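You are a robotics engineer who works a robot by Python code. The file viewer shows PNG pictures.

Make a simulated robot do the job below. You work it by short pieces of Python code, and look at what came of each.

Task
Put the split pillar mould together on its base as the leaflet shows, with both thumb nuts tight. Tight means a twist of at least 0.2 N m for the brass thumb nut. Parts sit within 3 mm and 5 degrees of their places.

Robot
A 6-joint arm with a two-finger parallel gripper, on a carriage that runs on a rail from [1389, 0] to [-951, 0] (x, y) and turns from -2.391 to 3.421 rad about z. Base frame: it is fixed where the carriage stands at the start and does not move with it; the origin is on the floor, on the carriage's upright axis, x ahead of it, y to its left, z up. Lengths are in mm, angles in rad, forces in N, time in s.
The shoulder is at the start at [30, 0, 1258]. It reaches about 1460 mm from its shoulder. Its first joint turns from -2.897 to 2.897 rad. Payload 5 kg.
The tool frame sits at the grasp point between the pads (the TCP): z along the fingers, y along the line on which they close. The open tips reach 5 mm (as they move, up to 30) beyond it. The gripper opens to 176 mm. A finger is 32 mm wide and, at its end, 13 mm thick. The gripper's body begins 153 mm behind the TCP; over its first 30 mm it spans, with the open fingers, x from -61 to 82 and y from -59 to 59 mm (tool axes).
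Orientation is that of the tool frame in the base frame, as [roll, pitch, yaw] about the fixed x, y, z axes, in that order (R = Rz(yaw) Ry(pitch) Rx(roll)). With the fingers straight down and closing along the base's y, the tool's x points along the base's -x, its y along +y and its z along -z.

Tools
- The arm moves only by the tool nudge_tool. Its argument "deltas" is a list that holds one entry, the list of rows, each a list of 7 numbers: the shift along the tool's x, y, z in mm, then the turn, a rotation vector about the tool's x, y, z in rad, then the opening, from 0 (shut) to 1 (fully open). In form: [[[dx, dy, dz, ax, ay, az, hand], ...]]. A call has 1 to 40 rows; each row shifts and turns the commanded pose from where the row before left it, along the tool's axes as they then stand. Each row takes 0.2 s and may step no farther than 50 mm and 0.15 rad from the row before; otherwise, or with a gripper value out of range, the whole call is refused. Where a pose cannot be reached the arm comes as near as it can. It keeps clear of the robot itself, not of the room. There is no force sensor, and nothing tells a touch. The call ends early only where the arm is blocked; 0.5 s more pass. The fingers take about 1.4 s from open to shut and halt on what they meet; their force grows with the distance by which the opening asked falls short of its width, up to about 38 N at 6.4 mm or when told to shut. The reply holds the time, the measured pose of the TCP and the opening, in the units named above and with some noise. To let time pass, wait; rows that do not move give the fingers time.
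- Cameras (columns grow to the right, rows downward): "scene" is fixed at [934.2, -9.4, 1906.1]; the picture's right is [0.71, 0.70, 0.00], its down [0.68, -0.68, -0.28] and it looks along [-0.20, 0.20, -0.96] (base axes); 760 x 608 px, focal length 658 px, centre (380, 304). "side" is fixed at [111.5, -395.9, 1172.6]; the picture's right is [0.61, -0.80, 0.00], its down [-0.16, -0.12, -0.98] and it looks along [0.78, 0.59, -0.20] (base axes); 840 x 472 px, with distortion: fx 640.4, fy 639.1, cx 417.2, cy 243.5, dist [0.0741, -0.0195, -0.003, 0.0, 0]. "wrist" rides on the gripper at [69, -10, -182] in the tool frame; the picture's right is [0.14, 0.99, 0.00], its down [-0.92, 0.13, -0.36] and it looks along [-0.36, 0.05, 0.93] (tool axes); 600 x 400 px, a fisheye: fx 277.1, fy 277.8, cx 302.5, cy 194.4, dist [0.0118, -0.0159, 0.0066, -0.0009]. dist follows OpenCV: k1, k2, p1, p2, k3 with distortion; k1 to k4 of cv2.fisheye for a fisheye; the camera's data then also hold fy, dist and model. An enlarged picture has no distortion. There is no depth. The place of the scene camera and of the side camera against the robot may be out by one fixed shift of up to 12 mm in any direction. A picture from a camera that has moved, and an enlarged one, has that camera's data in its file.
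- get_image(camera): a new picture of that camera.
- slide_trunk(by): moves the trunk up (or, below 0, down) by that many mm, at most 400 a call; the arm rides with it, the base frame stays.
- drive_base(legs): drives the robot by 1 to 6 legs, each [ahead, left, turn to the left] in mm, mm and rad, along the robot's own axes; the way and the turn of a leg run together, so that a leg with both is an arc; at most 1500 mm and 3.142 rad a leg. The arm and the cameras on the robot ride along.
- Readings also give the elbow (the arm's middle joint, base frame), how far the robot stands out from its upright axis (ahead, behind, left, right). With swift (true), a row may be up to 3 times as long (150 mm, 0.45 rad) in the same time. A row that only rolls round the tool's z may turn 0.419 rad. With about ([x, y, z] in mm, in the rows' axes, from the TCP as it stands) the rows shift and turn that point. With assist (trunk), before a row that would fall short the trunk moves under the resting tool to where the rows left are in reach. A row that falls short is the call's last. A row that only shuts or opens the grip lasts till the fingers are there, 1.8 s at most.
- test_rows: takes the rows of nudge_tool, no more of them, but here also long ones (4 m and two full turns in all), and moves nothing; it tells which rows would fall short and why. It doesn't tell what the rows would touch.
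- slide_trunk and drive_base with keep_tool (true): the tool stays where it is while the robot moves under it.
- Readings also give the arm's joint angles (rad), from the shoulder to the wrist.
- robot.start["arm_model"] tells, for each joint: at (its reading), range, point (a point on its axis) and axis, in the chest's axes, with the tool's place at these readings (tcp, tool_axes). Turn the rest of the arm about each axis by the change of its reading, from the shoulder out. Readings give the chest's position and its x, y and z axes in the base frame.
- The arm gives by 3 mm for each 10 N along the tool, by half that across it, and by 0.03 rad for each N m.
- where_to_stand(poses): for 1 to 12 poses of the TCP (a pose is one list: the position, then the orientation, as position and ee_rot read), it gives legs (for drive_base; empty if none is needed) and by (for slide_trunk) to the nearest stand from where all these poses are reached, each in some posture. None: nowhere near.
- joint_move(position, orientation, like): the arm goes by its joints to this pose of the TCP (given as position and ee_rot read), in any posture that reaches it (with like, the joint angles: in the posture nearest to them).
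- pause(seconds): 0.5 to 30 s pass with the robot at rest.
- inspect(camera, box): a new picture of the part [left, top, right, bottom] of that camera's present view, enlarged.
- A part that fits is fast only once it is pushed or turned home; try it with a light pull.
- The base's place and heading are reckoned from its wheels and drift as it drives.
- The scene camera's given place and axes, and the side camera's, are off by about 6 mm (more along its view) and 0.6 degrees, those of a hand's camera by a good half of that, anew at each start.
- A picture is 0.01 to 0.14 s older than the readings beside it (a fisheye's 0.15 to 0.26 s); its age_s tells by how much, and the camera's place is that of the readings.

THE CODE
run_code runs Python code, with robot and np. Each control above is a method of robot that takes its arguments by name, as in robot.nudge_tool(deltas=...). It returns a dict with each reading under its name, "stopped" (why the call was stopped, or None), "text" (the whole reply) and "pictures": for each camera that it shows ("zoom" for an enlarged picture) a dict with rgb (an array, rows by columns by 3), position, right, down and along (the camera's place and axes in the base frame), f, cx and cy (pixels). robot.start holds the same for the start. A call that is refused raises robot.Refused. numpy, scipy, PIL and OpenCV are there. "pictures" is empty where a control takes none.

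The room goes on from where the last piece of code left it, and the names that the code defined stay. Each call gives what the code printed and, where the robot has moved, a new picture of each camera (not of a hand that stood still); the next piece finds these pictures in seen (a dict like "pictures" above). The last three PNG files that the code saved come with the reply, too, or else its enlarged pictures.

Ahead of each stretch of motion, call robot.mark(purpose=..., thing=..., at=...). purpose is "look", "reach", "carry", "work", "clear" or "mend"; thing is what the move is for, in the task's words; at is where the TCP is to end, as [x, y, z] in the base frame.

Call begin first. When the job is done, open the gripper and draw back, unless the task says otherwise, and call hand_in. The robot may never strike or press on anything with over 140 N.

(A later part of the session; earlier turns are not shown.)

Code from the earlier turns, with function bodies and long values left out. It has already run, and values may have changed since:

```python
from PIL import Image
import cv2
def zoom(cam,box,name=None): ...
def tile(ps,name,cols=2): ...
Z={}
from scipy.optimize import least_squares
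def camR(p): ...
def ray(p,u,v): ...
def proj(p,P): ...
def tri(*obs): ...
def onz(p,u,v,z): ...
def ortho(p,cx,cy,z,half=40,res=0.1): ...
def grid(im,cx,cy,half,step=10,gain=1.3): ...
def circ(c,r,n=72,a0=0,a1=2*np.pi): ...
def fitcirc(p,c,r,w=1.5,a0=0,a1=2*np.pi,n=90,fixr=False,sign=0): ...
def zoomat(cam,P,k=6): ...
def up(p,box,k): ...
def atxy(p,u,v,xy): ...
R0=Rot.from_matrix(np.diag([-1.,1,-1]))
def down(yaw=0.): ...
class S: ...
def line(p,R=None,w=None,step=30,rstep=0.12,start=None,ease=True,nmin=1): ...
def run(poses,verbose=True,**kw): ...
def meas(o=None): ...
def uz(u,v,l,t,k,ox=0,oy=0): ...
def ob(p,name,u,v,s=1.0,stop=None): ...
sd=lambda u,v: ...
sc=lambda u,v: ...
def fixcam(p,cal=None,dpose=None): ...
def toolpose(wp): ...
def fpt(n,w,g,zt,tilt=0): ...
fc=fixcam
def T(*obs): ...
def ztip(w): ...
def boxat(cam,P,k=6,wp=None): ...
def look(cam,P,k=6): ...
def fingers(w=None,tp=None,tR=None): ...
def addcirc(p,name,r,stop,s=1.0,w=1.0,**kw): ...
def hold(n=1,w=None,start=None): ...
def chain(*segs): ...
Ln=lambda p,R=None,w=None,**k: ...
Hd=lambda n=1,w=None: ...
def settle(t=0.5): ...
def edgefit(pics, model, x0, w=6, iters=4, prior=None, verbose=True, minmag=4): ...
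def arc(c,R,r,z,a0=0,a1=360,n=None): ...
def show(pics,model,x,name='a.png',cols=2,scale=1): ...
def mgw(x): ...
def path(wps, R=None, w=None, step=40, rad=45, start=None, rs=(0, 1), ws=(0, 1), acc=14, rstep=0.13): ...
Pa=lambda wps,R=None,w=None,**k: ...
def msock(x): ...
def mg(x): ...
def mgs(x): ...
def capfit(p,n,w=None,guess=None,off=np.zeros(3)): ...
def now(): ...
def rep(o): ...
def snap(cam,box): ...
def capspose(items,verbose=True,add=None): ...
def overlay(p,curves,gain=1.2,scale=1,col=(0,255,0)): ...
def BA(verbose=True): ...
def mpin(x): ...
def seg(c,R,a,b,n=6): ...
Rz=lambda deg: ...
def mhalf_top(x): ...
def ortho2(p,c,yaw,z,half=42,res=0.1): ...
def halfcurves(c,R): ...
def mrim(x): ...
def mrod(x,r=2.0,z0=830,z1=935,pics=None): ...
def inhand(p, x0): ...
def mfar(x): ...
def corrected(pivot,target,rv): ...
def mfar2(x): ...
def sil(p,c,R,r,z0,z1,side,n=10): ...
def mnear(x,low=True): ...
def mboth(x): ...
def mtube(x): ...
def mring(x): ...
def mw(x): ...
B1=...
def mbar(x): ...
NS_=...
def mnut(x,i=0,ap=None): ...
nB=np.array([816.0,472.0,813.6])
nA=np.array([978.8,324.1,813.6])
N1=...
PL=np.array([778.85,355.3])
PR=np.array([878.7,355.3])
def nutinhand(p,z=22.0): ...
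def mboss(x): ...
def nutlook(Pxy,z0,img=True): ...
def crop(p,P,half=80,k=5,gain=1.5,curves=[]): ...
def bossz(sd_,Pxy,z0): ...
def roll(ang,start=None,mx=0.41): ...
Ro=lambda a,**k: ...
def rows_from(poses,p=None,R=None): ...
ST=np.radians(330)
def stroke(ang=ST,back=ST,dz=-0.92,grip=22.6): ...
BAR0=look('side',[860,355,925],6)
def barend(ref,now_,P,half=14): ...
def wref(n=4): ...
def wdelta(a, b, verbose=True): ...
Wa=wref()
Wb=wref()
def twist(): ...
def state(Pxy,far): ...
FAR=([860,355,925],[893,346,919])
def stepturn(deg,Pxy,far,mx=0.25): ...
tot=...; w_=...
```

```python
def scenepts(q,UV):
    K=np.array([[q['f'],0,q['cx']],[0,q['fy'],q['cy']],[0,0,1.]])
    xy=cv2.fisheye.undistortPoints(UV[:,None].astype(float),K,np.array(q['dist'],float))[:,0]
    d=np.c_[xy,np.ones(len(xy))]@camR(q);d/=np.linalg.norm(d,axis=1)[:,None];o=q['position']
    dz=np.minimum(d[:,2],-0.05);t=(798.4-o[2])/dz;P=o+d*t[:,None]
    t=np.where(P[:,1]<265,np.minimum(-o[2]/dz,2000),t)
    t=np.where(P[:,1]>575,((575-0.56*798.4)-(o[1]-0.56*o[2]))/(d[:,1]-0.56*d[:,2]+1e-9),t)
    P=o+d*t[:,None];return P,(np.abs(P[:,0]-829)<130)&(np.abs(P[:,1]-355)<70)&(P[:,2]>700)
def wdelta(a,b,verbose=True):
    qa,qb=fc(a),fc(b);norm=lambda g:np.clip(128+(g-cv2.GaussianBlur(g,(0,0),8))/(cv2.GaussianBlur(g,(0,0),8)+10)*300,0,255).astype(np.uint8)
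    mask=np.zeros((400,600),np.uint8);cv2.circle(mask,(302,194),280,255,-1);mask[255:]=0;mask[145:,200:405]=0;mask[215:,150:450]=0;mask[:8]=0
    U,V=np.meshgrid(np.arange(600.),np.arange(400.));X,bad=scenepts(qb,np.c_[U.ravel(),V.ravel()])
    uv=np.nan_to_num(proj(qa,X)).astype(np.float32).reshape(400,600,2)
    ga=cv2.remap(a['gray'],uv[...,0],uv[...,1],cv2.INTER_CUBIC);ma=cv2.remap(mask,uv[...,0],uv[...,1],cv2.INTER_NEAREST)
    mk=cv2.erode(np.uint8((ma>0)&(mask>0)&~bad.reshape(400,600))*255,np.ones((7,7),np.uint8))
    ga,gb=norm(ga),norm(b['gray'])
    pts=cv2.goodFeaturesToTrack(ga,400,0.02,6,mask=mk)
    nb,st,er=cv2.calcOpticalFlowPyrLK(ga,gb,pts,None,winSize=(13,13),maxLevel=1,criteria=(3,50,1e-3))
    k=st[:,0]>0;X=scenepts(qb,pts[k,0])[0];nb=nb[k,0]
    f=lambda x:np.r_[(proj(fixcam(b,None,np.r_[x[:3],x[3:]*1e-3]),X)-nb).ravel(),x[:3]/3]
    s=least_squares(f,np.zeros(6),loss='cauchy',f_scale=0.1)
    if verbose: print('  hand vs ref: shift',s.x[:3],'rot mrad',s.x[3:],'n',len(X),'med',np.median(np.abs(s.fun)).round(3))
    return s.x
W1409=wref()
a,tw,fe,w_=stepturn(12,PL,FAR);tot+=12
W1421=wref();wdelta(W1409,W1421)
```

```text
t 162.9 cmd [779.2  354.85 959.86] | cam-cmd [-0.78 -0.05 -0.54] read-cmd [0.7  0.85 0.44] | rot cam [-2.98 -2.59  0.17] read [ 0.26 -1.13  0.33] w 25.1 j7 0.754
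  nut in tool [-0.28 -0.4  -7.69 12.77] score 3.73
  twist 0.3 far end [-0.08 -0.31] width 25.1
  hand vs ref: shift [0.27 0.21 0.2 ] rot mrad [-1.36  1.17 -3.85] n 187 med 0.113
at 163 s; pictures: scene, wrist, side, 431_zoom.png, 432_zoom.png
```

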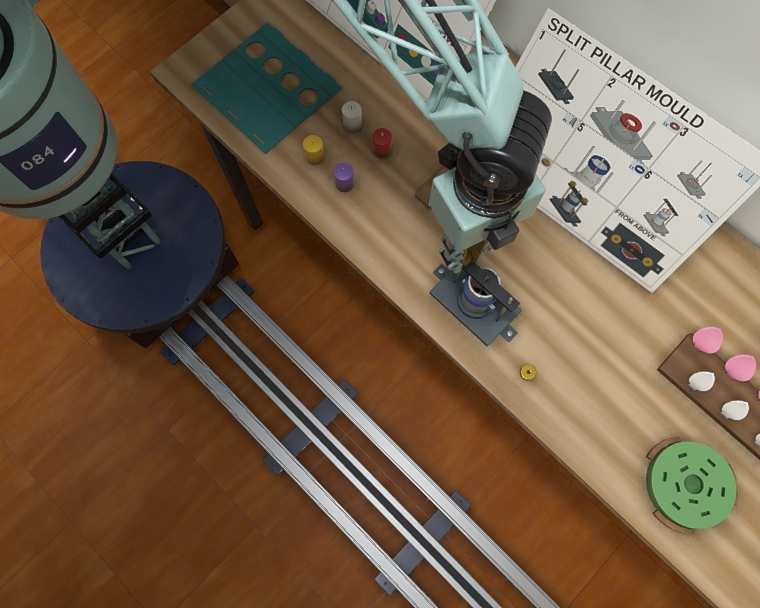

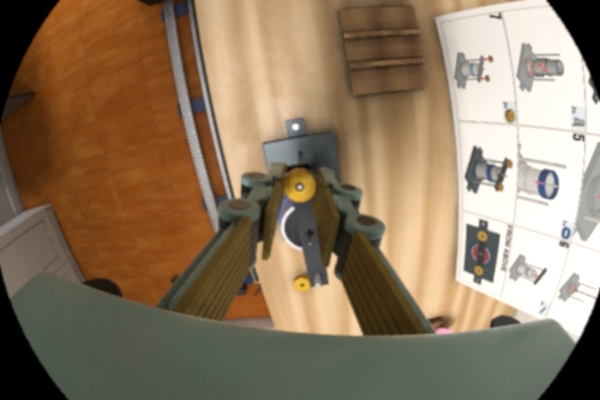

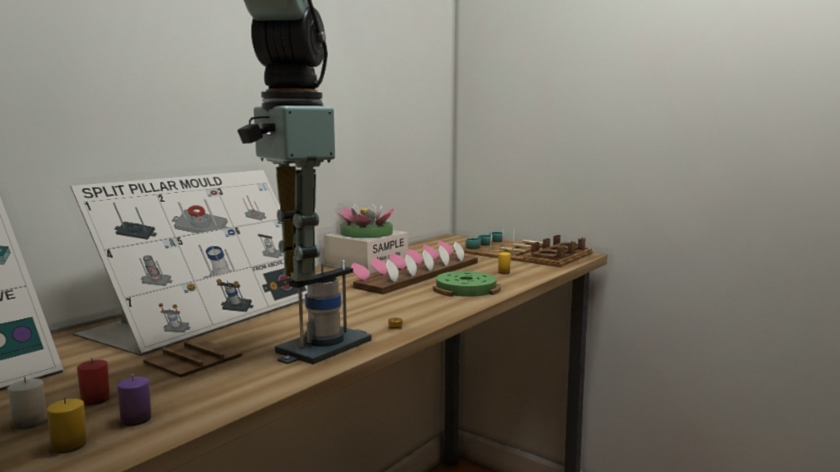

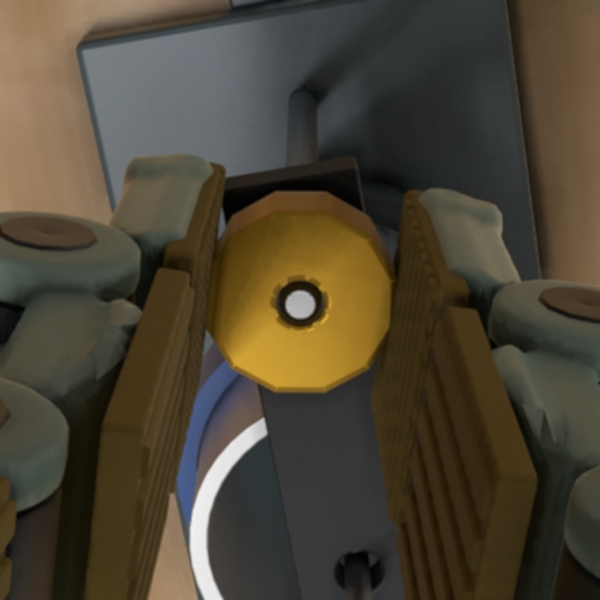

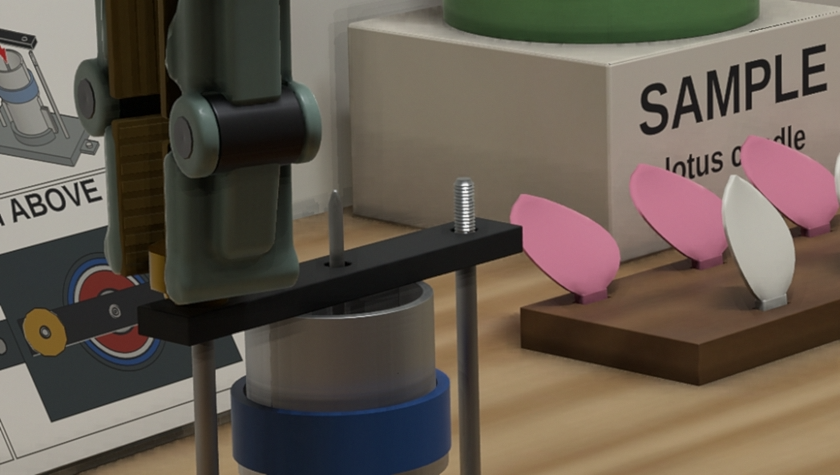

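```python
RL_flat=S.R;ZL=S.p[2];PLc=S.p[:2].copy()
print('hand yaw now',np.degrees((S.R*R0.inv()).as_rotvec()[2]))
def polar(p,c,r0=3.0,r1=5.0):
    a=np.radians(np.arange(0,360,1.));rs=np.linspace(r1,r0,60)
    P=np.array([[c[0]+r*np.cos(t),c[1]+r*np.sin(t),c[2]] for r in rs for t in a]);uv=proj(fc(p),P).astype(np.float32).reshape(60,360,2)
    im=cv2.remap(p['rgb'],uv[...,0],uv[...,1],cv2.INTER_CUBIC)
    g=im.astype(float).mean(2);prof=np.abs(g[22:42]-np.median(g[:8])).mean(0);prof=np.minimum(prof,np.percentile(prof,80))
    z=np.sum((prof-prof.mean())*np.exp(8j*a));print('notch phase',round(np.degrees(np.angle(z))/8%45,1),'amp',round(abs(z)/180,1))
    im=cv2.resize(im,None,fx=3,fy=3).copy()
    for d in range(0,360,45): cv2.line(im,(d*3,0),(d*3,15),(0,255,255));cv2.putText(im,str(d),(d*3+2,12),0,.4,(0,255,255))
    return im
tile([polar(N1['w'],[816.4,472.22,813.6]),polar(B1['sb'],nB),polar(N1['scene'],nB),polar(NS_['A'],nA),polar(Z['s4'],nA),polar(look('scene',nA),nA)],'a.png',1)
```

```text
hand yaw now -17.69999999999992
notch phase 28.4 amp 4.1
notch phase 27.7 amp 1.7
notch phase 27.2 amp 1.4
notch phase 0.6 amp 7.3
notch phase 0.8 amp 7.0
notch phase 0.7 amp 7.3
at 163 s; pictures: a.png
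```

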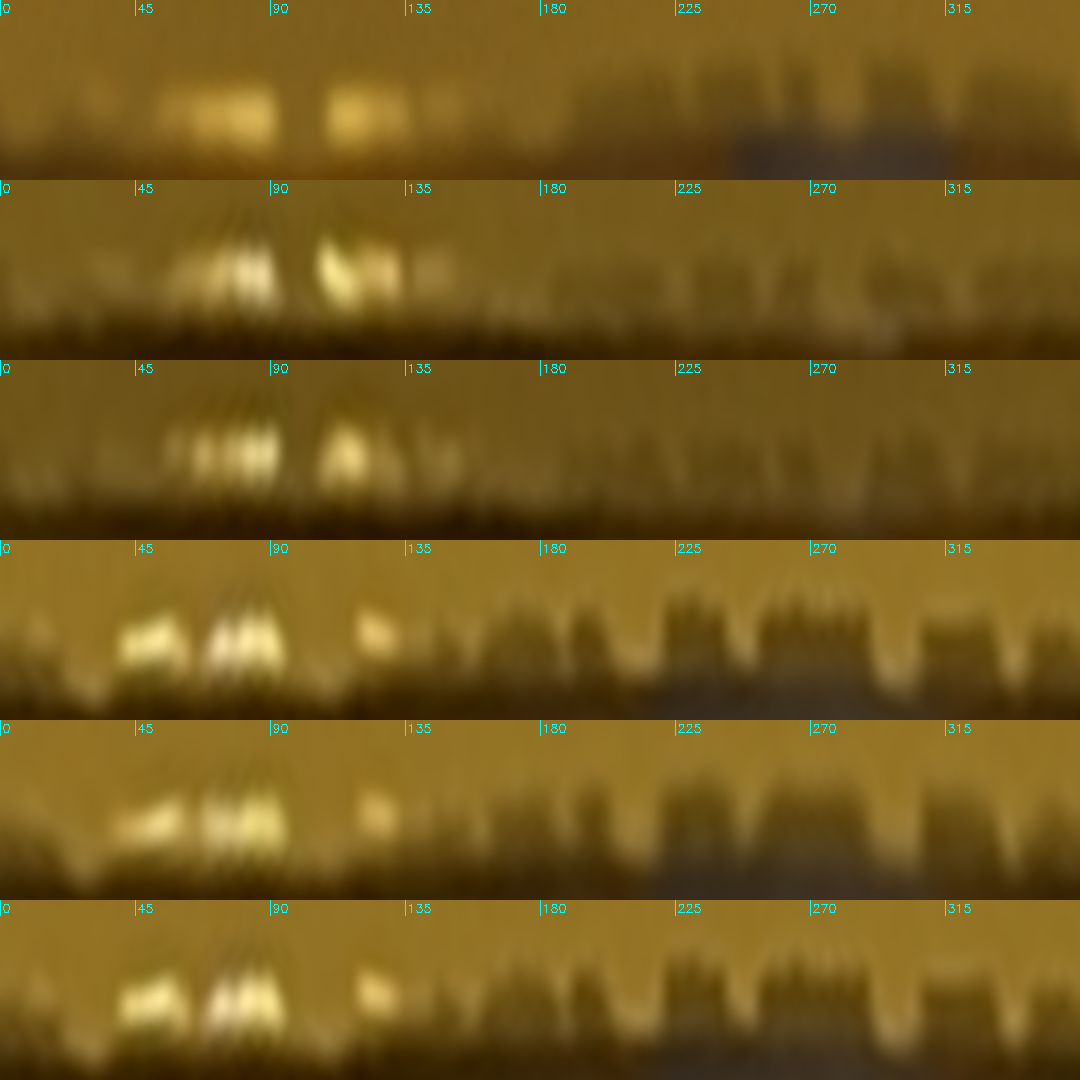

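```python
robot.mark(purpose='clear',thing='brass thumb nut',at=[779,355,1000])
o=run(hold(1,38),verbose=False)
gn=np.r_[nA[:2]+[0.2,-0.5],835.8]
robot.mark(purpose='reach',thing='brass thumb nut',at=list(map(float,gn)))
o=run(path([[779.2,354.9,1005],[gn[0],gn[1],1000],gn],R=down(np.radians(77.15)),w=40,rs=(0.1,0.88),ws=(0.2,0.7),rad=35,rstep=0.148),verbose=False);settle()
N3={'side':look('side',S.tp-[0,0,10],6),'w':look('wrist',nA,5),'scene':look('scene',nA),'sb':look('scene',[829,356,880]),'sw':look('side',[829,356,885],4.5)}
P=capspose([(N3['scene'],('L',1,-1)),(N3['scene'],('L',1,1)),(N3['side'],('L',1,-1)),(N3['side'],('L',1,1))])
xw=edgefit([N3['w']],mnut,[*nA,-5.7,12.87],w=6,prior=[3,3,.1,10,.5])
print('nut in tool: wrist',S.tR.inv().apply(xw[:3]-S.tp),'fixed',None if P is None else S.tR.inv().apply(nA-P))
tile([overlay(fc(N3['side']),fingers()),overlay(fc(N3['w']),[P_ for j,P_ in mnut(xw)]),N3['sw'],N3['sb']],'a.png')
```

```text
t 170.1 cmd [979.  323.6 835.8] | cam-cmd [-0.12  2.34  0.03] read-cmd [-1.  -0.9  0.3] | rot cam [ 6.24  1.93 -0.37] read [ 4.48  1.64 -0.92] w 38.8 j7 -1.023
   skip side ('L', 1, 1) 5.3 0.12
  caps pos [978.36 324.43 836.17] -cmd [-0.64  0.83  0.37] dw 0.02 res [-0.21 -0.14  0.27 -0.16  0.39  0.09]
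  fit [979.07 323.58 813.6   -6.76  12.86] n 41 med 0.24
nut in tool: wrist [ 0.3  -0.39 22.26] fixed [ 0.29 -0.54 22.57]
at 170 s; pictures: scene, wrist, side, a.png
```

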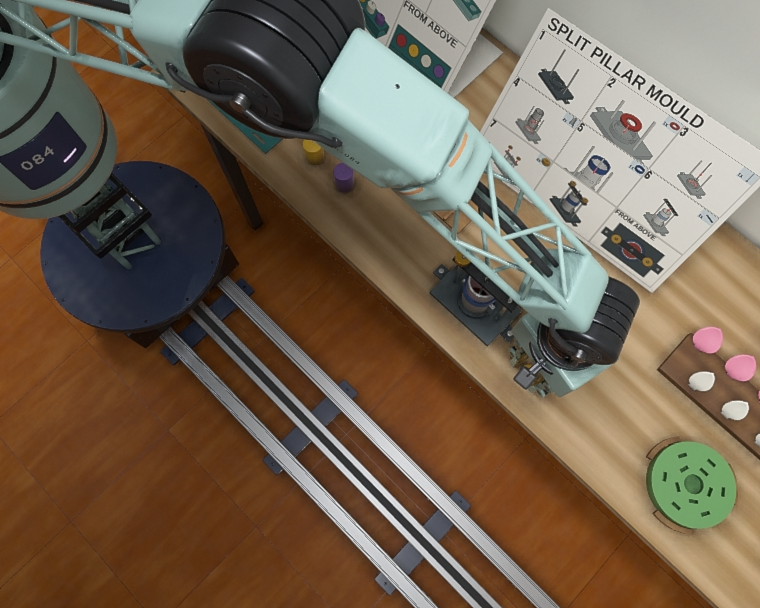

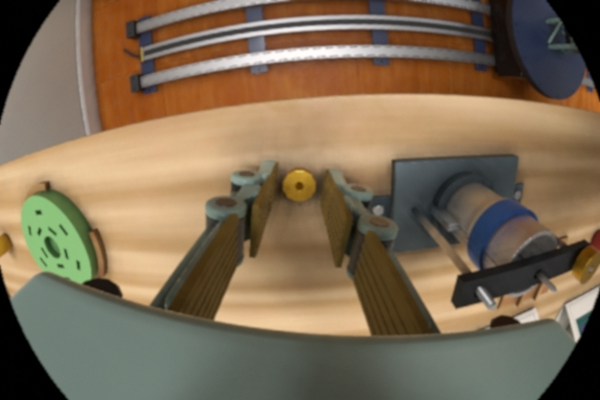

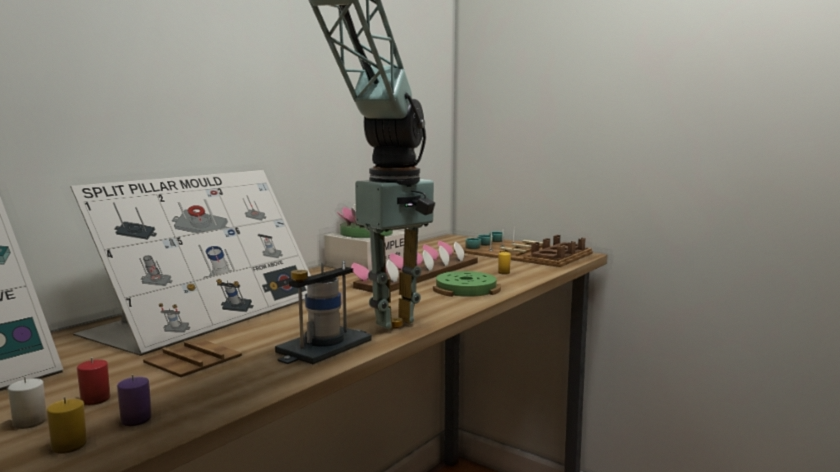

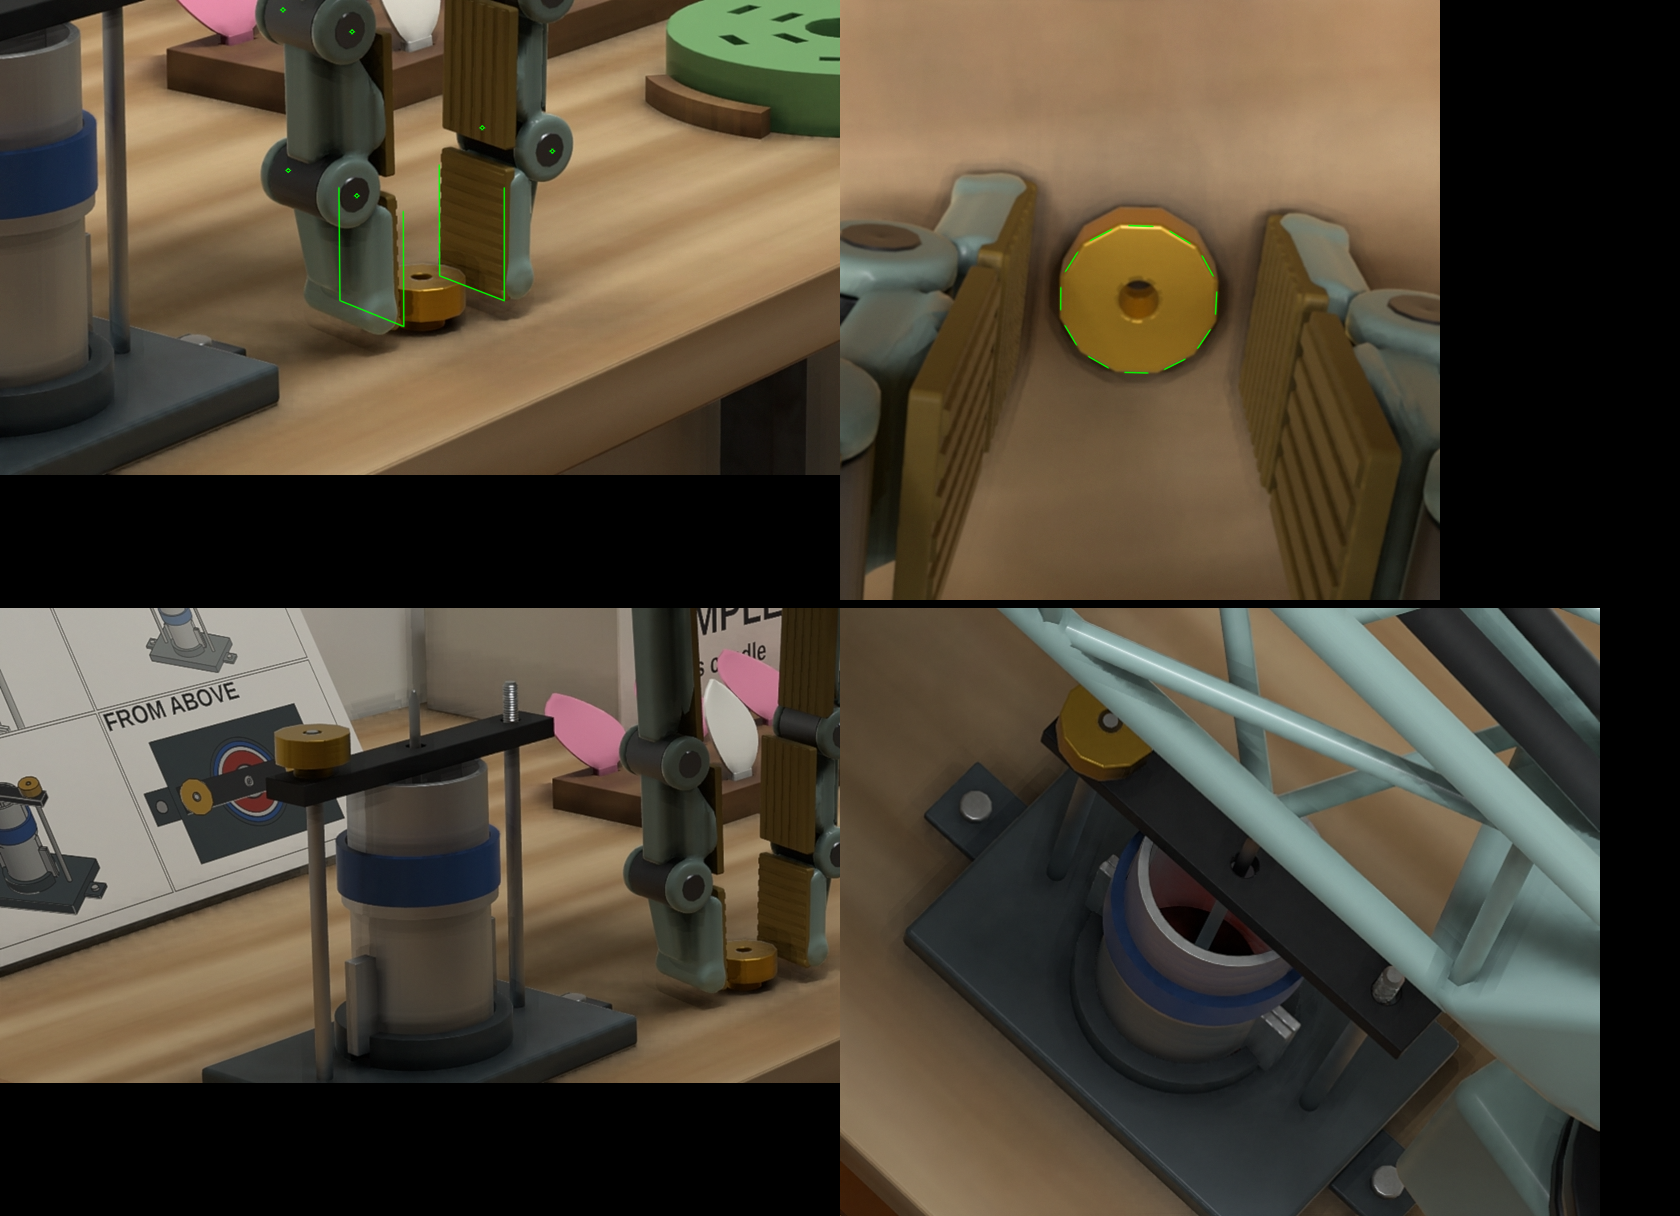

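```python
o=run(chain(Ln(S.p+S.R.apply([0.3,-0.45,0.4]),w=33,nmin=1),Hd(1,22.6),Hd(1)),verbose=False);rep(o)
robot.mark(purpose='carry',thing='brass thumb nut',at=[878.7,355.3,963])
o=run(path([[977,324,1005],[PR[0]+.3,PR[1]-.4,1005],[PR[0]+.3,PR[1]-.4,978]],R=down(np.radians(186)),rs=(0.06,0.92),rad=45,rstep=0.148,acc=10),verbose=False);settle()
N4={'side':look('side',[879,355,950],6),'w':look('wrist',S.tp-[0,0,22],6),'scene':look('scene',[879,355,950])}
xn,m=nutinhand(N4['w'])
P=capspose([(N4['scene'],('L',1,1)),(N4['scene'],('U',1,1)),(N4['scene'],('L',-1,1)),(N4['side'],('L',-1,-1)),(N4['side'],('L',-1,1)),(N4['w'],('L',1,1)),(N4['w'],('L',1,-1))])
print('nut bottom est',P+S.tR.apply([xn[0],xn[1],37.1]))
xs_,cs=bossz(N4['side'],PR,P[2]-37.1)
tile([crop(N4['side'],[*PR,942],curves=cs),N4['w'],N4['scene']],'a.png')
```

```text
t 171.4 cmd [979.37 323.21 835.4 ] | cam-cmd [-0.13  1.68 -0.47] read-cmd [-0.77 -1.01  0.3 ] | rot cam [4.84 0.86 0.21] read [ 4.7   2.61 -0.92] w 25.2 j7 -1.025
t 177.7 cmd [879.  354.9 978. ] | cam-cmd [-1.04  1.31 -0.09] read-cmd [-0.2 -0.1 -0.1] | rot cam [ 0.81  9.14 -3.41] read [ 1.86  7.23 -3.73] w 25.2 j7 -2.852
  nut in tool [ 0.46  0.42 22.58 12.59] score 4.32
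   skip scene ('L', 1, 1) 5.18 0.3
   skip scene ('L', -1, 1) 4.68 0.31
   skip wrist ('L', 1, 1) 4.38 0.25
  caps pos [878.63 355.69 977.9 ] -cmd [-0.37  0.79 -0.1 ] dw -0.73 res [ 0.01 -0.49  0.23  0.28  0.36 -0.12 -0.33  0.17]
nut bottom est [878.95 355.35 940.79]
  fit [ -0.52 940.69] n 22 med 0.23
at 178 s; pictures: scene, wrist, side, a.png
```

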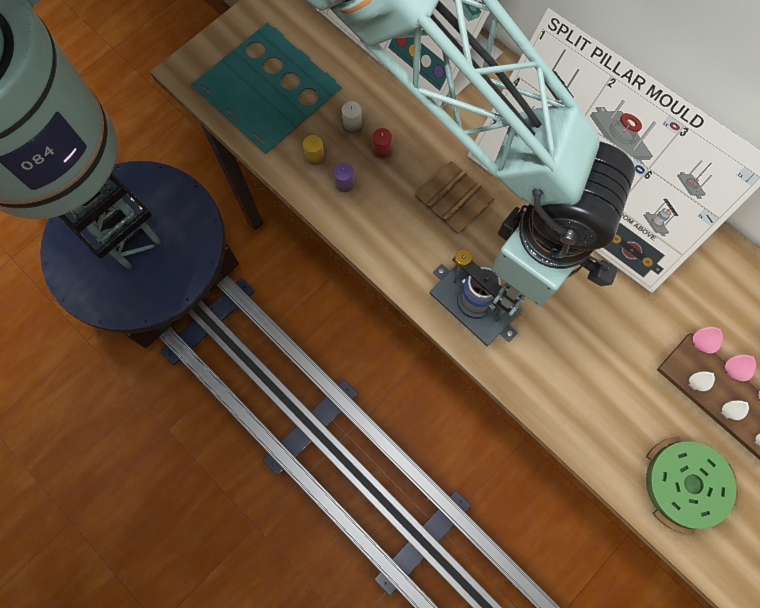

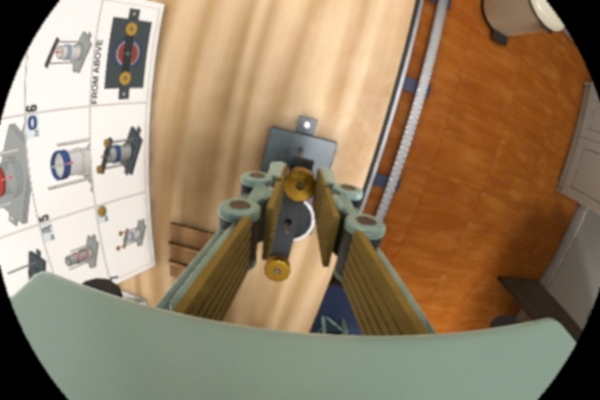

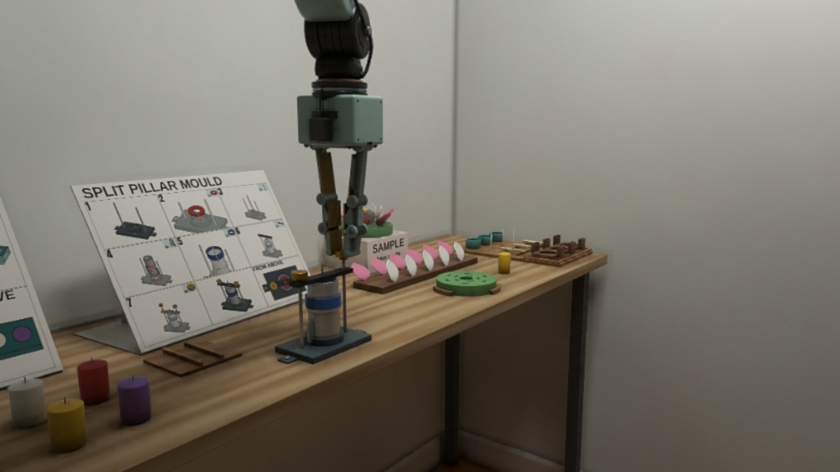

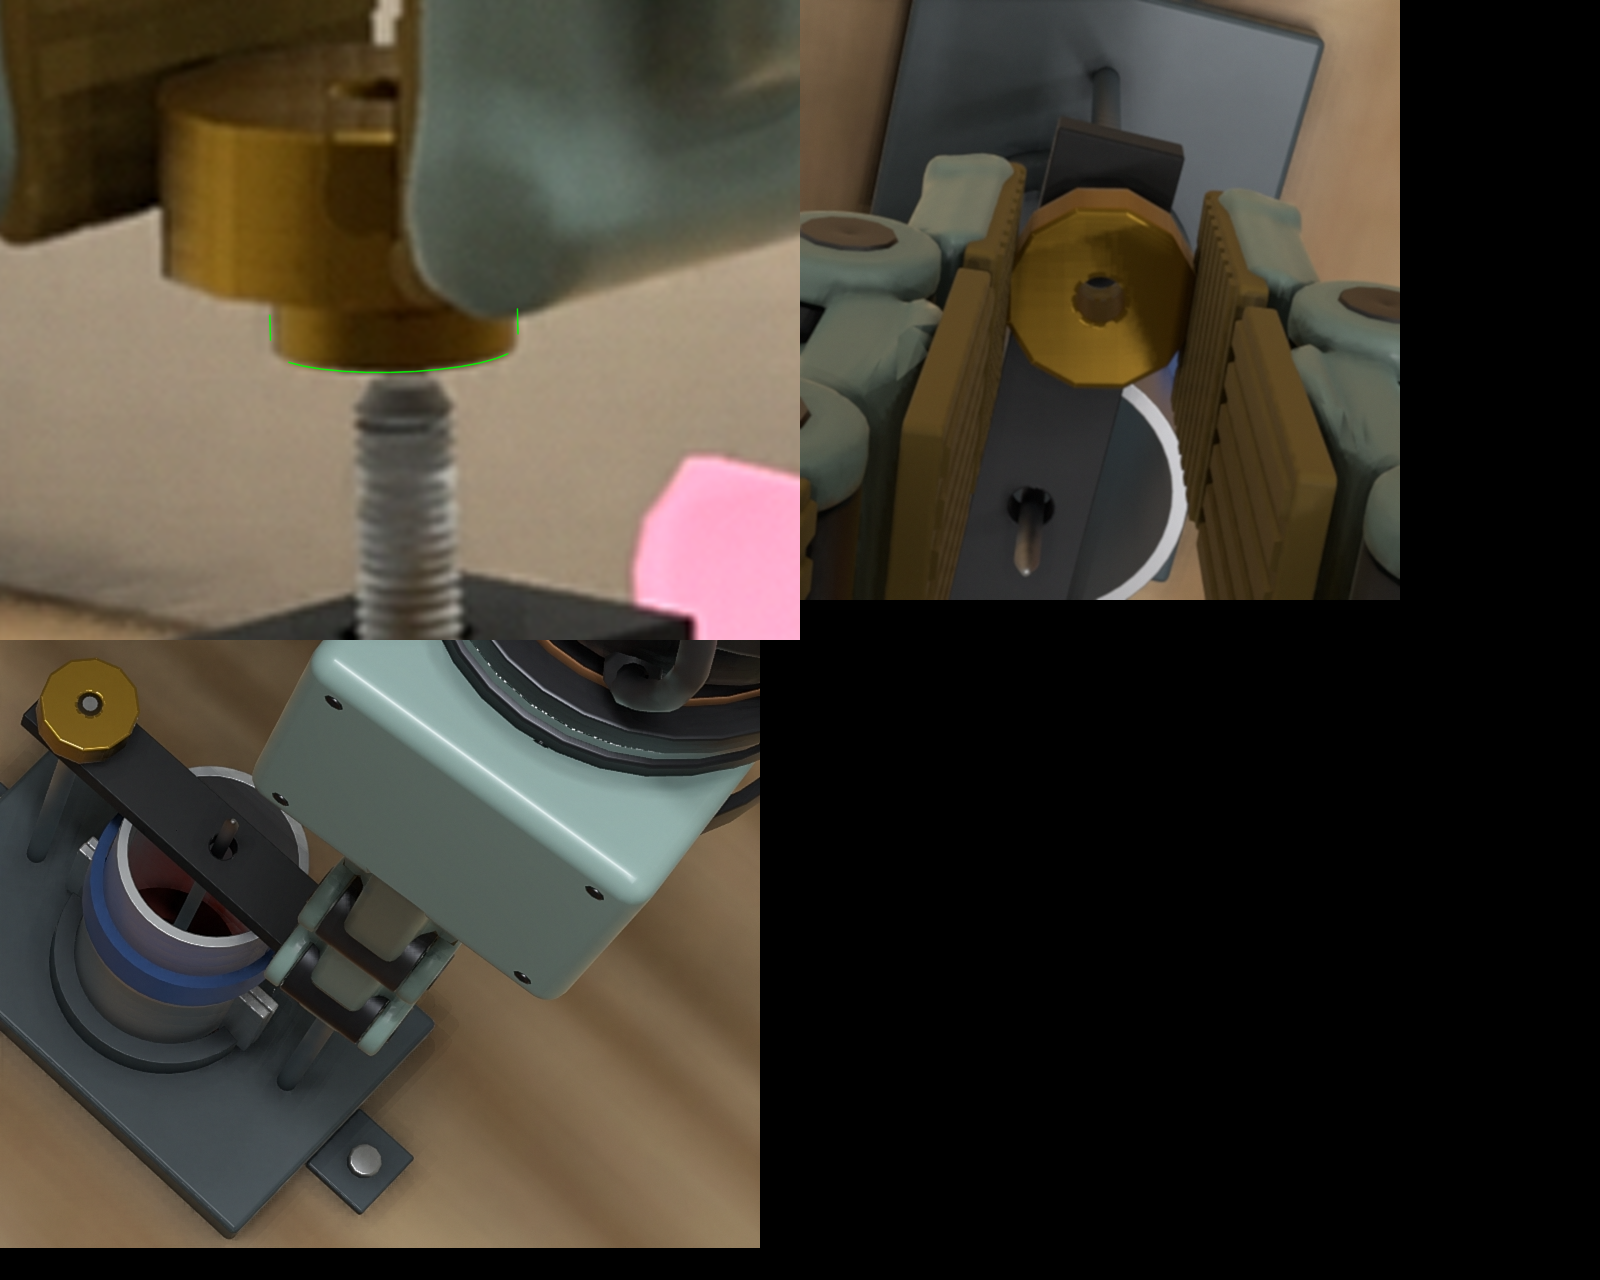

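```python
piv=S.p-[0,0,37]
p,R=corrected(piv,piv+[0.25,-0.3,0],np.array([0,-0.003,0]))
o=run(chain(Ln(p+[0,0,-2],R,nmin=1,ease=False),Ln(p+[0,0,-15.3],nmin=6,ease=False)),verbose=False);settle()
sd_,w_,P=nutlook(PR,935)
xs_,cs=bossz(sd_,PR,P[2]-37.1)
xn,m=nutinhand(w_)
tile([crop(sd_,[*PR,932],gain=2.0),w_],'a.png')
```

```text
t 179.8 cmd [879.14 354.6  962.7 ] | cam-cmd [-0.9   0.69  0.93] read-cmd [-0.94 -0.1   2.5 ] | rot cam [ 1.   -0.82 -2.68] read [ 0.03 -3.03 -2.72] w 25.2 j7 -2.845
  caps pos [878.63 355.38 964.59] -cmd [-0.51  0.78  1.89] dw -0.62 res [-0.22  0.22  0.26 -0.13]
  fit [ -0.02 927.23] n 21 med 0.05
  nut in tool [ 0.29  0.4  22.1  12.6 ] score 4.18
at 180 s; pictures: scene, wrist, side, a.png
```

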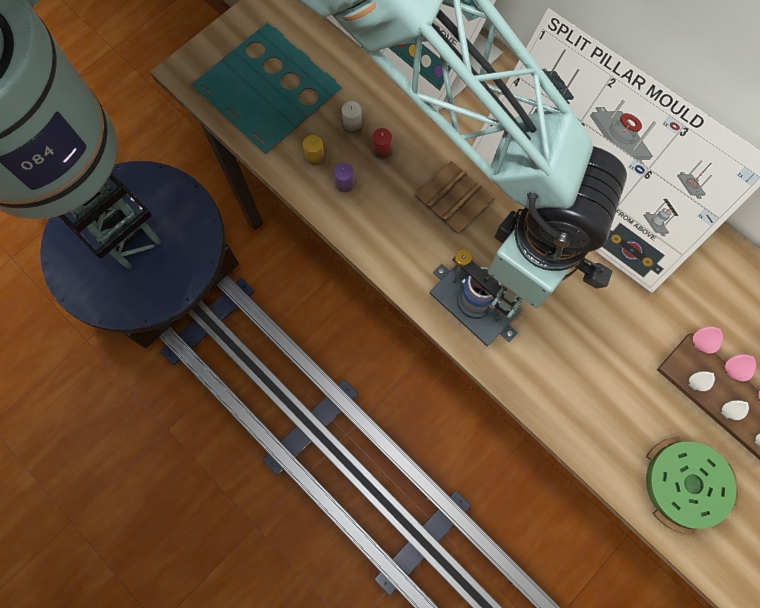

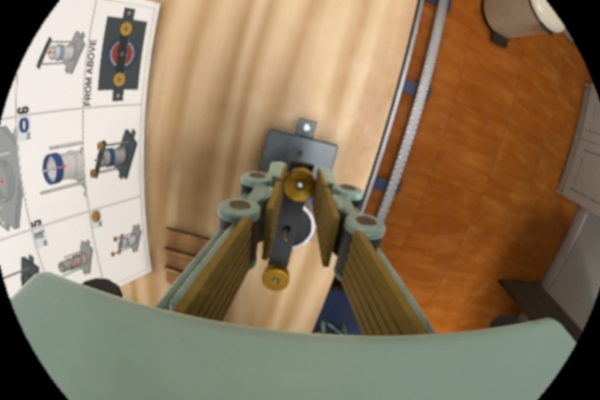

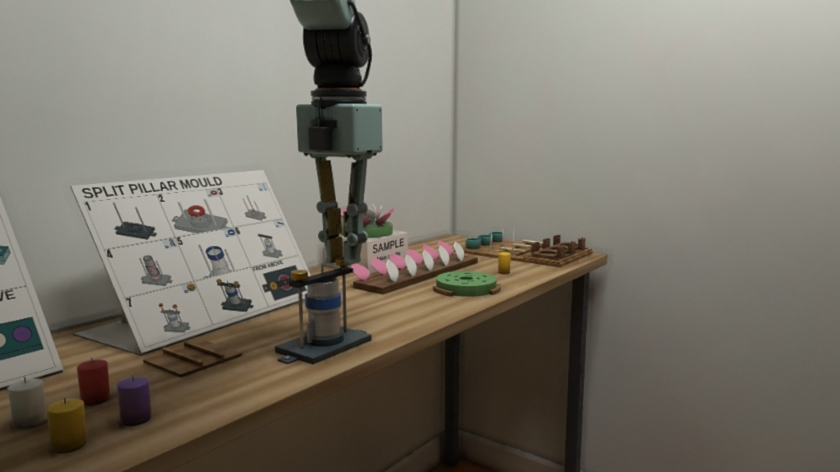

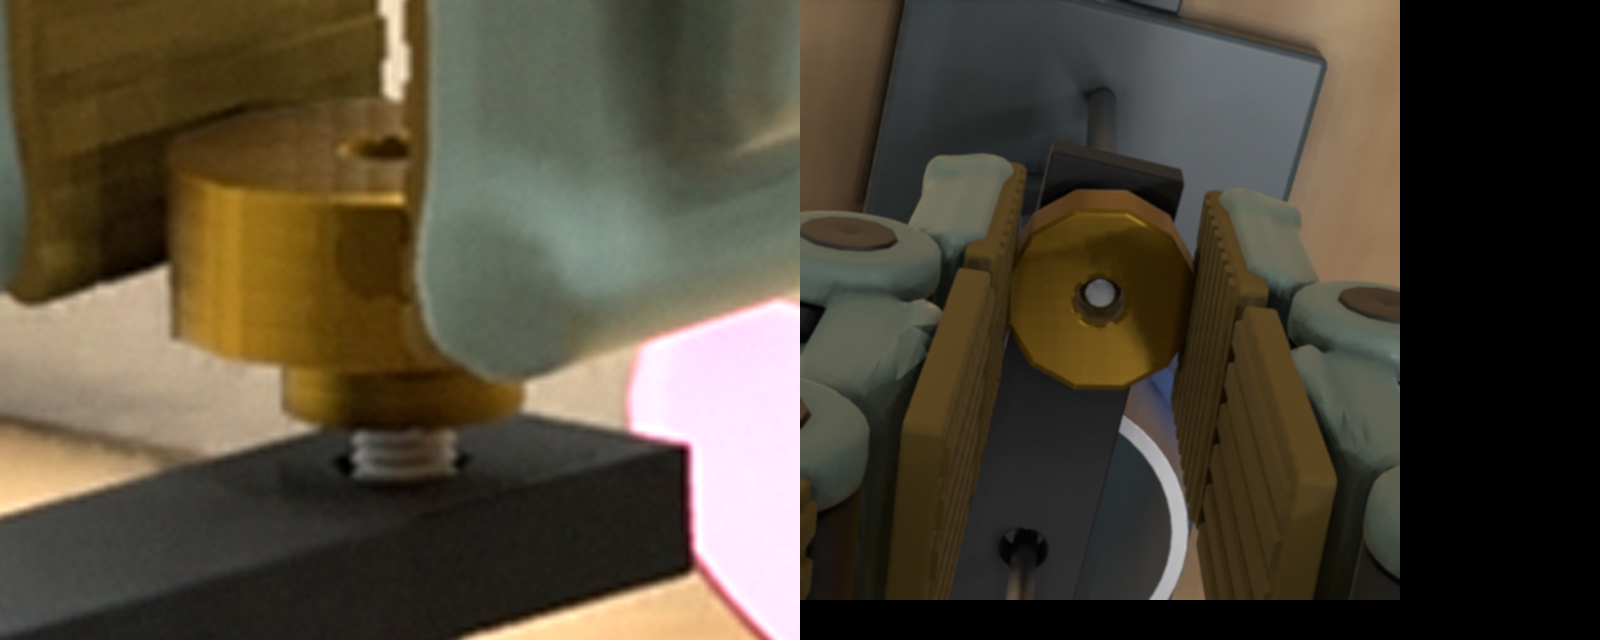

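```python
robot.mark(purpose='work',thing='brass thumb nut',at=[878.7,355.3,960.5])
o=run(roll(ST),verbose=False);settle()
sd_,w_,P=nutlook(PR,935)
xs_,cs=bossz(sd_,PR,926.3)
xn,m=nutinhand(w_)
totR=330
if xs_[1]<926.7:
    S3=np.radians(315)
    for i,dz in enumerate((-0.4,-0.87,-0.87)):
        o=stroke(S3,S3,dz=dz,grip=22.8);totR+=315;print(o['stopped'],o['joint angles'][6],o['width'])
    settle()
    sd_,w_,P=nutlook(PR,935)
    xs_,cs=bossz(sd_,PR,923.7)
    xn,m=nutinhand(w_)
tile([crop(sd_,[*PR,932],gain=2.0),w_],'a.png')
```

```text
t 184.7 cmd [879.14 354.6  962.7 ] | cam-cmd [-0.31  1.28  1.06] read-cmd [-0.34  0.3   0.4 ] | rot cam [0.14 2.26 1.22] read [-1.73 -0.73  0.68] w 25.2 j7 2.909
  caps pos [878.8  355.47 963.45] -cmd [-0.34  0.87  0.75] dw -0.64 res [-0.16  0.24  0.2  -0.21]
  fit [ -0.04 926.34] n 22 med 0.02
  nut in tool [ 0.57  0.   21.79 12.68] score 5.88
None 2.918 25.2
None 2.915 25.2
None 2.916 25.1
t 214.1 cmd [879.14 354.6  960.56] | cam-cmd [-0.28  1.06 -1.12] read-cmd [ 0.16  0.6  -0.46] | rot cam [ 1.16 -1.09 -4.71] read [-2.18 -3.52 -2.33] w 25.1 j7 2.915
  caps pos [878.79 355.51 960.4 ] -cmd [-0.35  0.91 -0.16] dw -0.6 res [-0.14  0.19  0.19 -0.17]
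  fit [  0.07 923.66] n 19 med 0.21
  nut in tool [ 0.37 -0.08  7.49 12.72] score 5.9
at 214 s; pictures: scene, wrist, side, a.png
```

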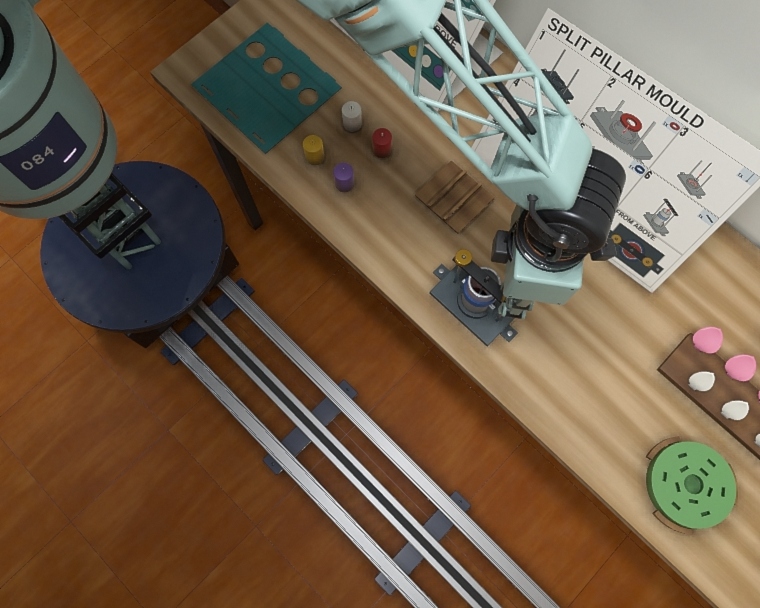

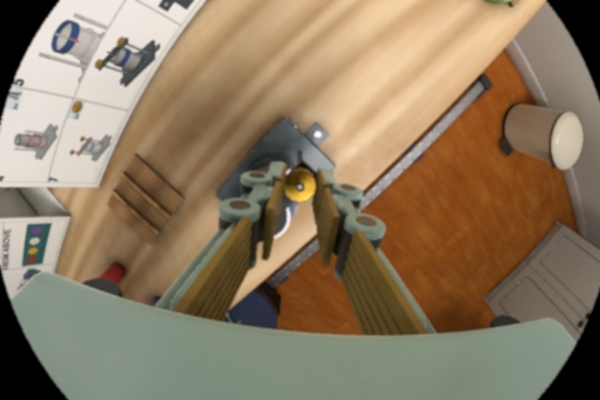

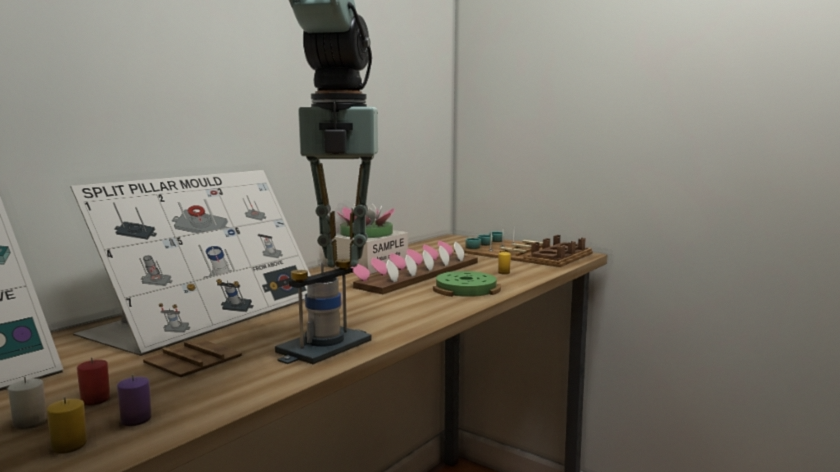

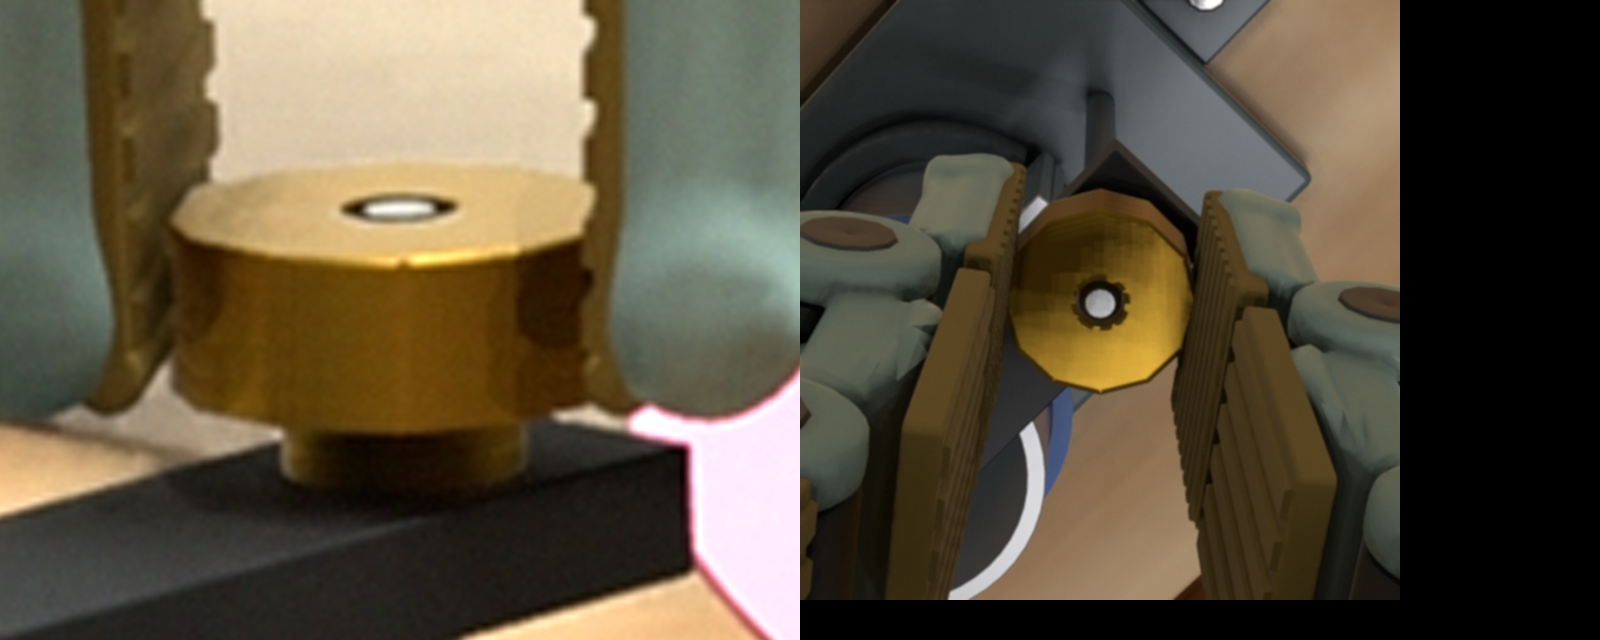

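```python
run(chain(Hd(1,34),Ro(-np.radians(315))),verbose=False)
run(chain(Hd(1,22.8),Ro(np.radians(100),mx=0.3)),verbose=False);totR+=100;settle()
w_=look('wrist',S.tp-[0,0,22],6);xn,m=nutinhand(w_);a0=xn[2]%30;print('twist',twist())
Wp=wref();acc=0
for i in range(5):
    if twist()>6 or acc>7: break
    a,tw,fe,w_=stepturn(20,PR,None);totR+=20
    Wn=wref();acc+=wdelta(Wp,Wn)[5];Wp=Wn;print('total',totR,'acc twist',round(acc,1),'angle',round(a,1))
    if abs(a-a0)>1.5 or S.last['width']>25.6: break
Image.fromarray(w_['rgb']).save('a.png')
```

```text
t 221.4 cmd [879.14 354.6  960.56] | cam-cmd [-0.17  2.83 -0.4 ] read-cmd [ 0.26  0.9  -0.46] | rot cam [ 3.76 -3.97 -1.17] read [ 1.96 -3.59 -1.6 ] w 25.1 j7 -0.84
  nut in tool [ 0.15 -0.05 22.82 12.82] score 6.07
twist -1.3858662829927706
t 223.0 cmd [879.14 354.6  960.56] | cam-cmd [ 0.02  2.27 -1.31] read-cmd [ 0.26  0.8  -0.46] | rot cam [ 0.7  -5.28 -5.38] read [ 1.9  -5.76 -7.54] w 25.1 j7 -0.485
  nut in tool [ 0.1  -0.03 22.36 12.8 ] score 5.5
  twist -6.5 far end [0. 0.] width 25.1
  hand vs ref: shift [-0.65  0.33 -0.06] rot mrad [-0.1  -2.48 -3.5 ] n 133 med 0.295
total 1395 acc twist -3.5 angle 22.4
t 224.5 cmd [879.14 354.6  960.56] | cam-cmd [-0.34  1.58 -1.53] read-cmd [ 0.36  0.6  -0.56] | rot cam [ 4.1  -3.42 -3.26] read [ 5.48 -3.05 -5.44] w 25.1 j7 -0.143
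  nut in tool [ 0.04  0.11 22.56 12.85] score 5.14
  twist -4.4 far end [0. 0.] width 25.1
  hand vs ref: shift [-0.14  0.1   0.28] rot mrad [3.06 1.86 2.12] n 109 med 0.198
total 1415 acc twist -1.4 angle 22.6
t 225.9 cmd [879.14 354.6  960.56] | cam-cmd [-0.39  1.52  0.41] read-cmd [ 0.26  0.6  -0.56] | rot cam [ 0.62 -5.33 -1.54] read [ 3.08 -4.55 -2.38] w 25.1 j7 0.206
  nut in tool [-0.1  -0.06 21.9  12.74] score 5.56
  twist -2.0 far end [0. 0.] width 25.1
  hand vs ref: shift [0.16 0.14 0.1 ] rot mrad [-1.15 -1.35  3.97] n 151 med 0.239
total 1435 acc twist 2.6 angle 21.9
t 227.3 cmd [879.14 354.6  960.56] | cam-cmd [-0.58  1.15 -0.15] read-cmd [ 0.26  0.4  -0.56] | rot cam [ 5.76 -1.42  0.39] read [ 8.17 -0.32  0.51] w 25.1 j7 0.546
  nut in tool [ 0.09  0.02 21.91 12.99] score 5.41
  twist 0.4 far end [0. 0.] width 25.1
  hand vs ref: shift [ 0.2   0.01 -0.14] rot mrad [5.12 5.11 1.87] n 129 med 0.099
total 1455 acc twist 4.5 angle 21.9
t 228.7 cmd [879.14 354.6  960.56] | cam-cmd [-0.85  0.03  0.16] read-cmd [-0.14  0.7  -0.56] | rot cam [1.69 0.51 1.97] read [0.91 1.35 2.55] w 25.8 j7 0.899
  nut in tool [ 0.02  0.01 14.99 12.7 ] score 4.5
  twist 2.3 far end [0. 0.] width 25.8
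  hand vs ref: shift [-2.    0.47 -0.78] rot mrad [-3.42 -1.42 -4.61] n 122 med 0.079
total 1475 acc twist -0.1 angle 15.0
at 229 s; pictures: scene, wrist, side, a.png
```

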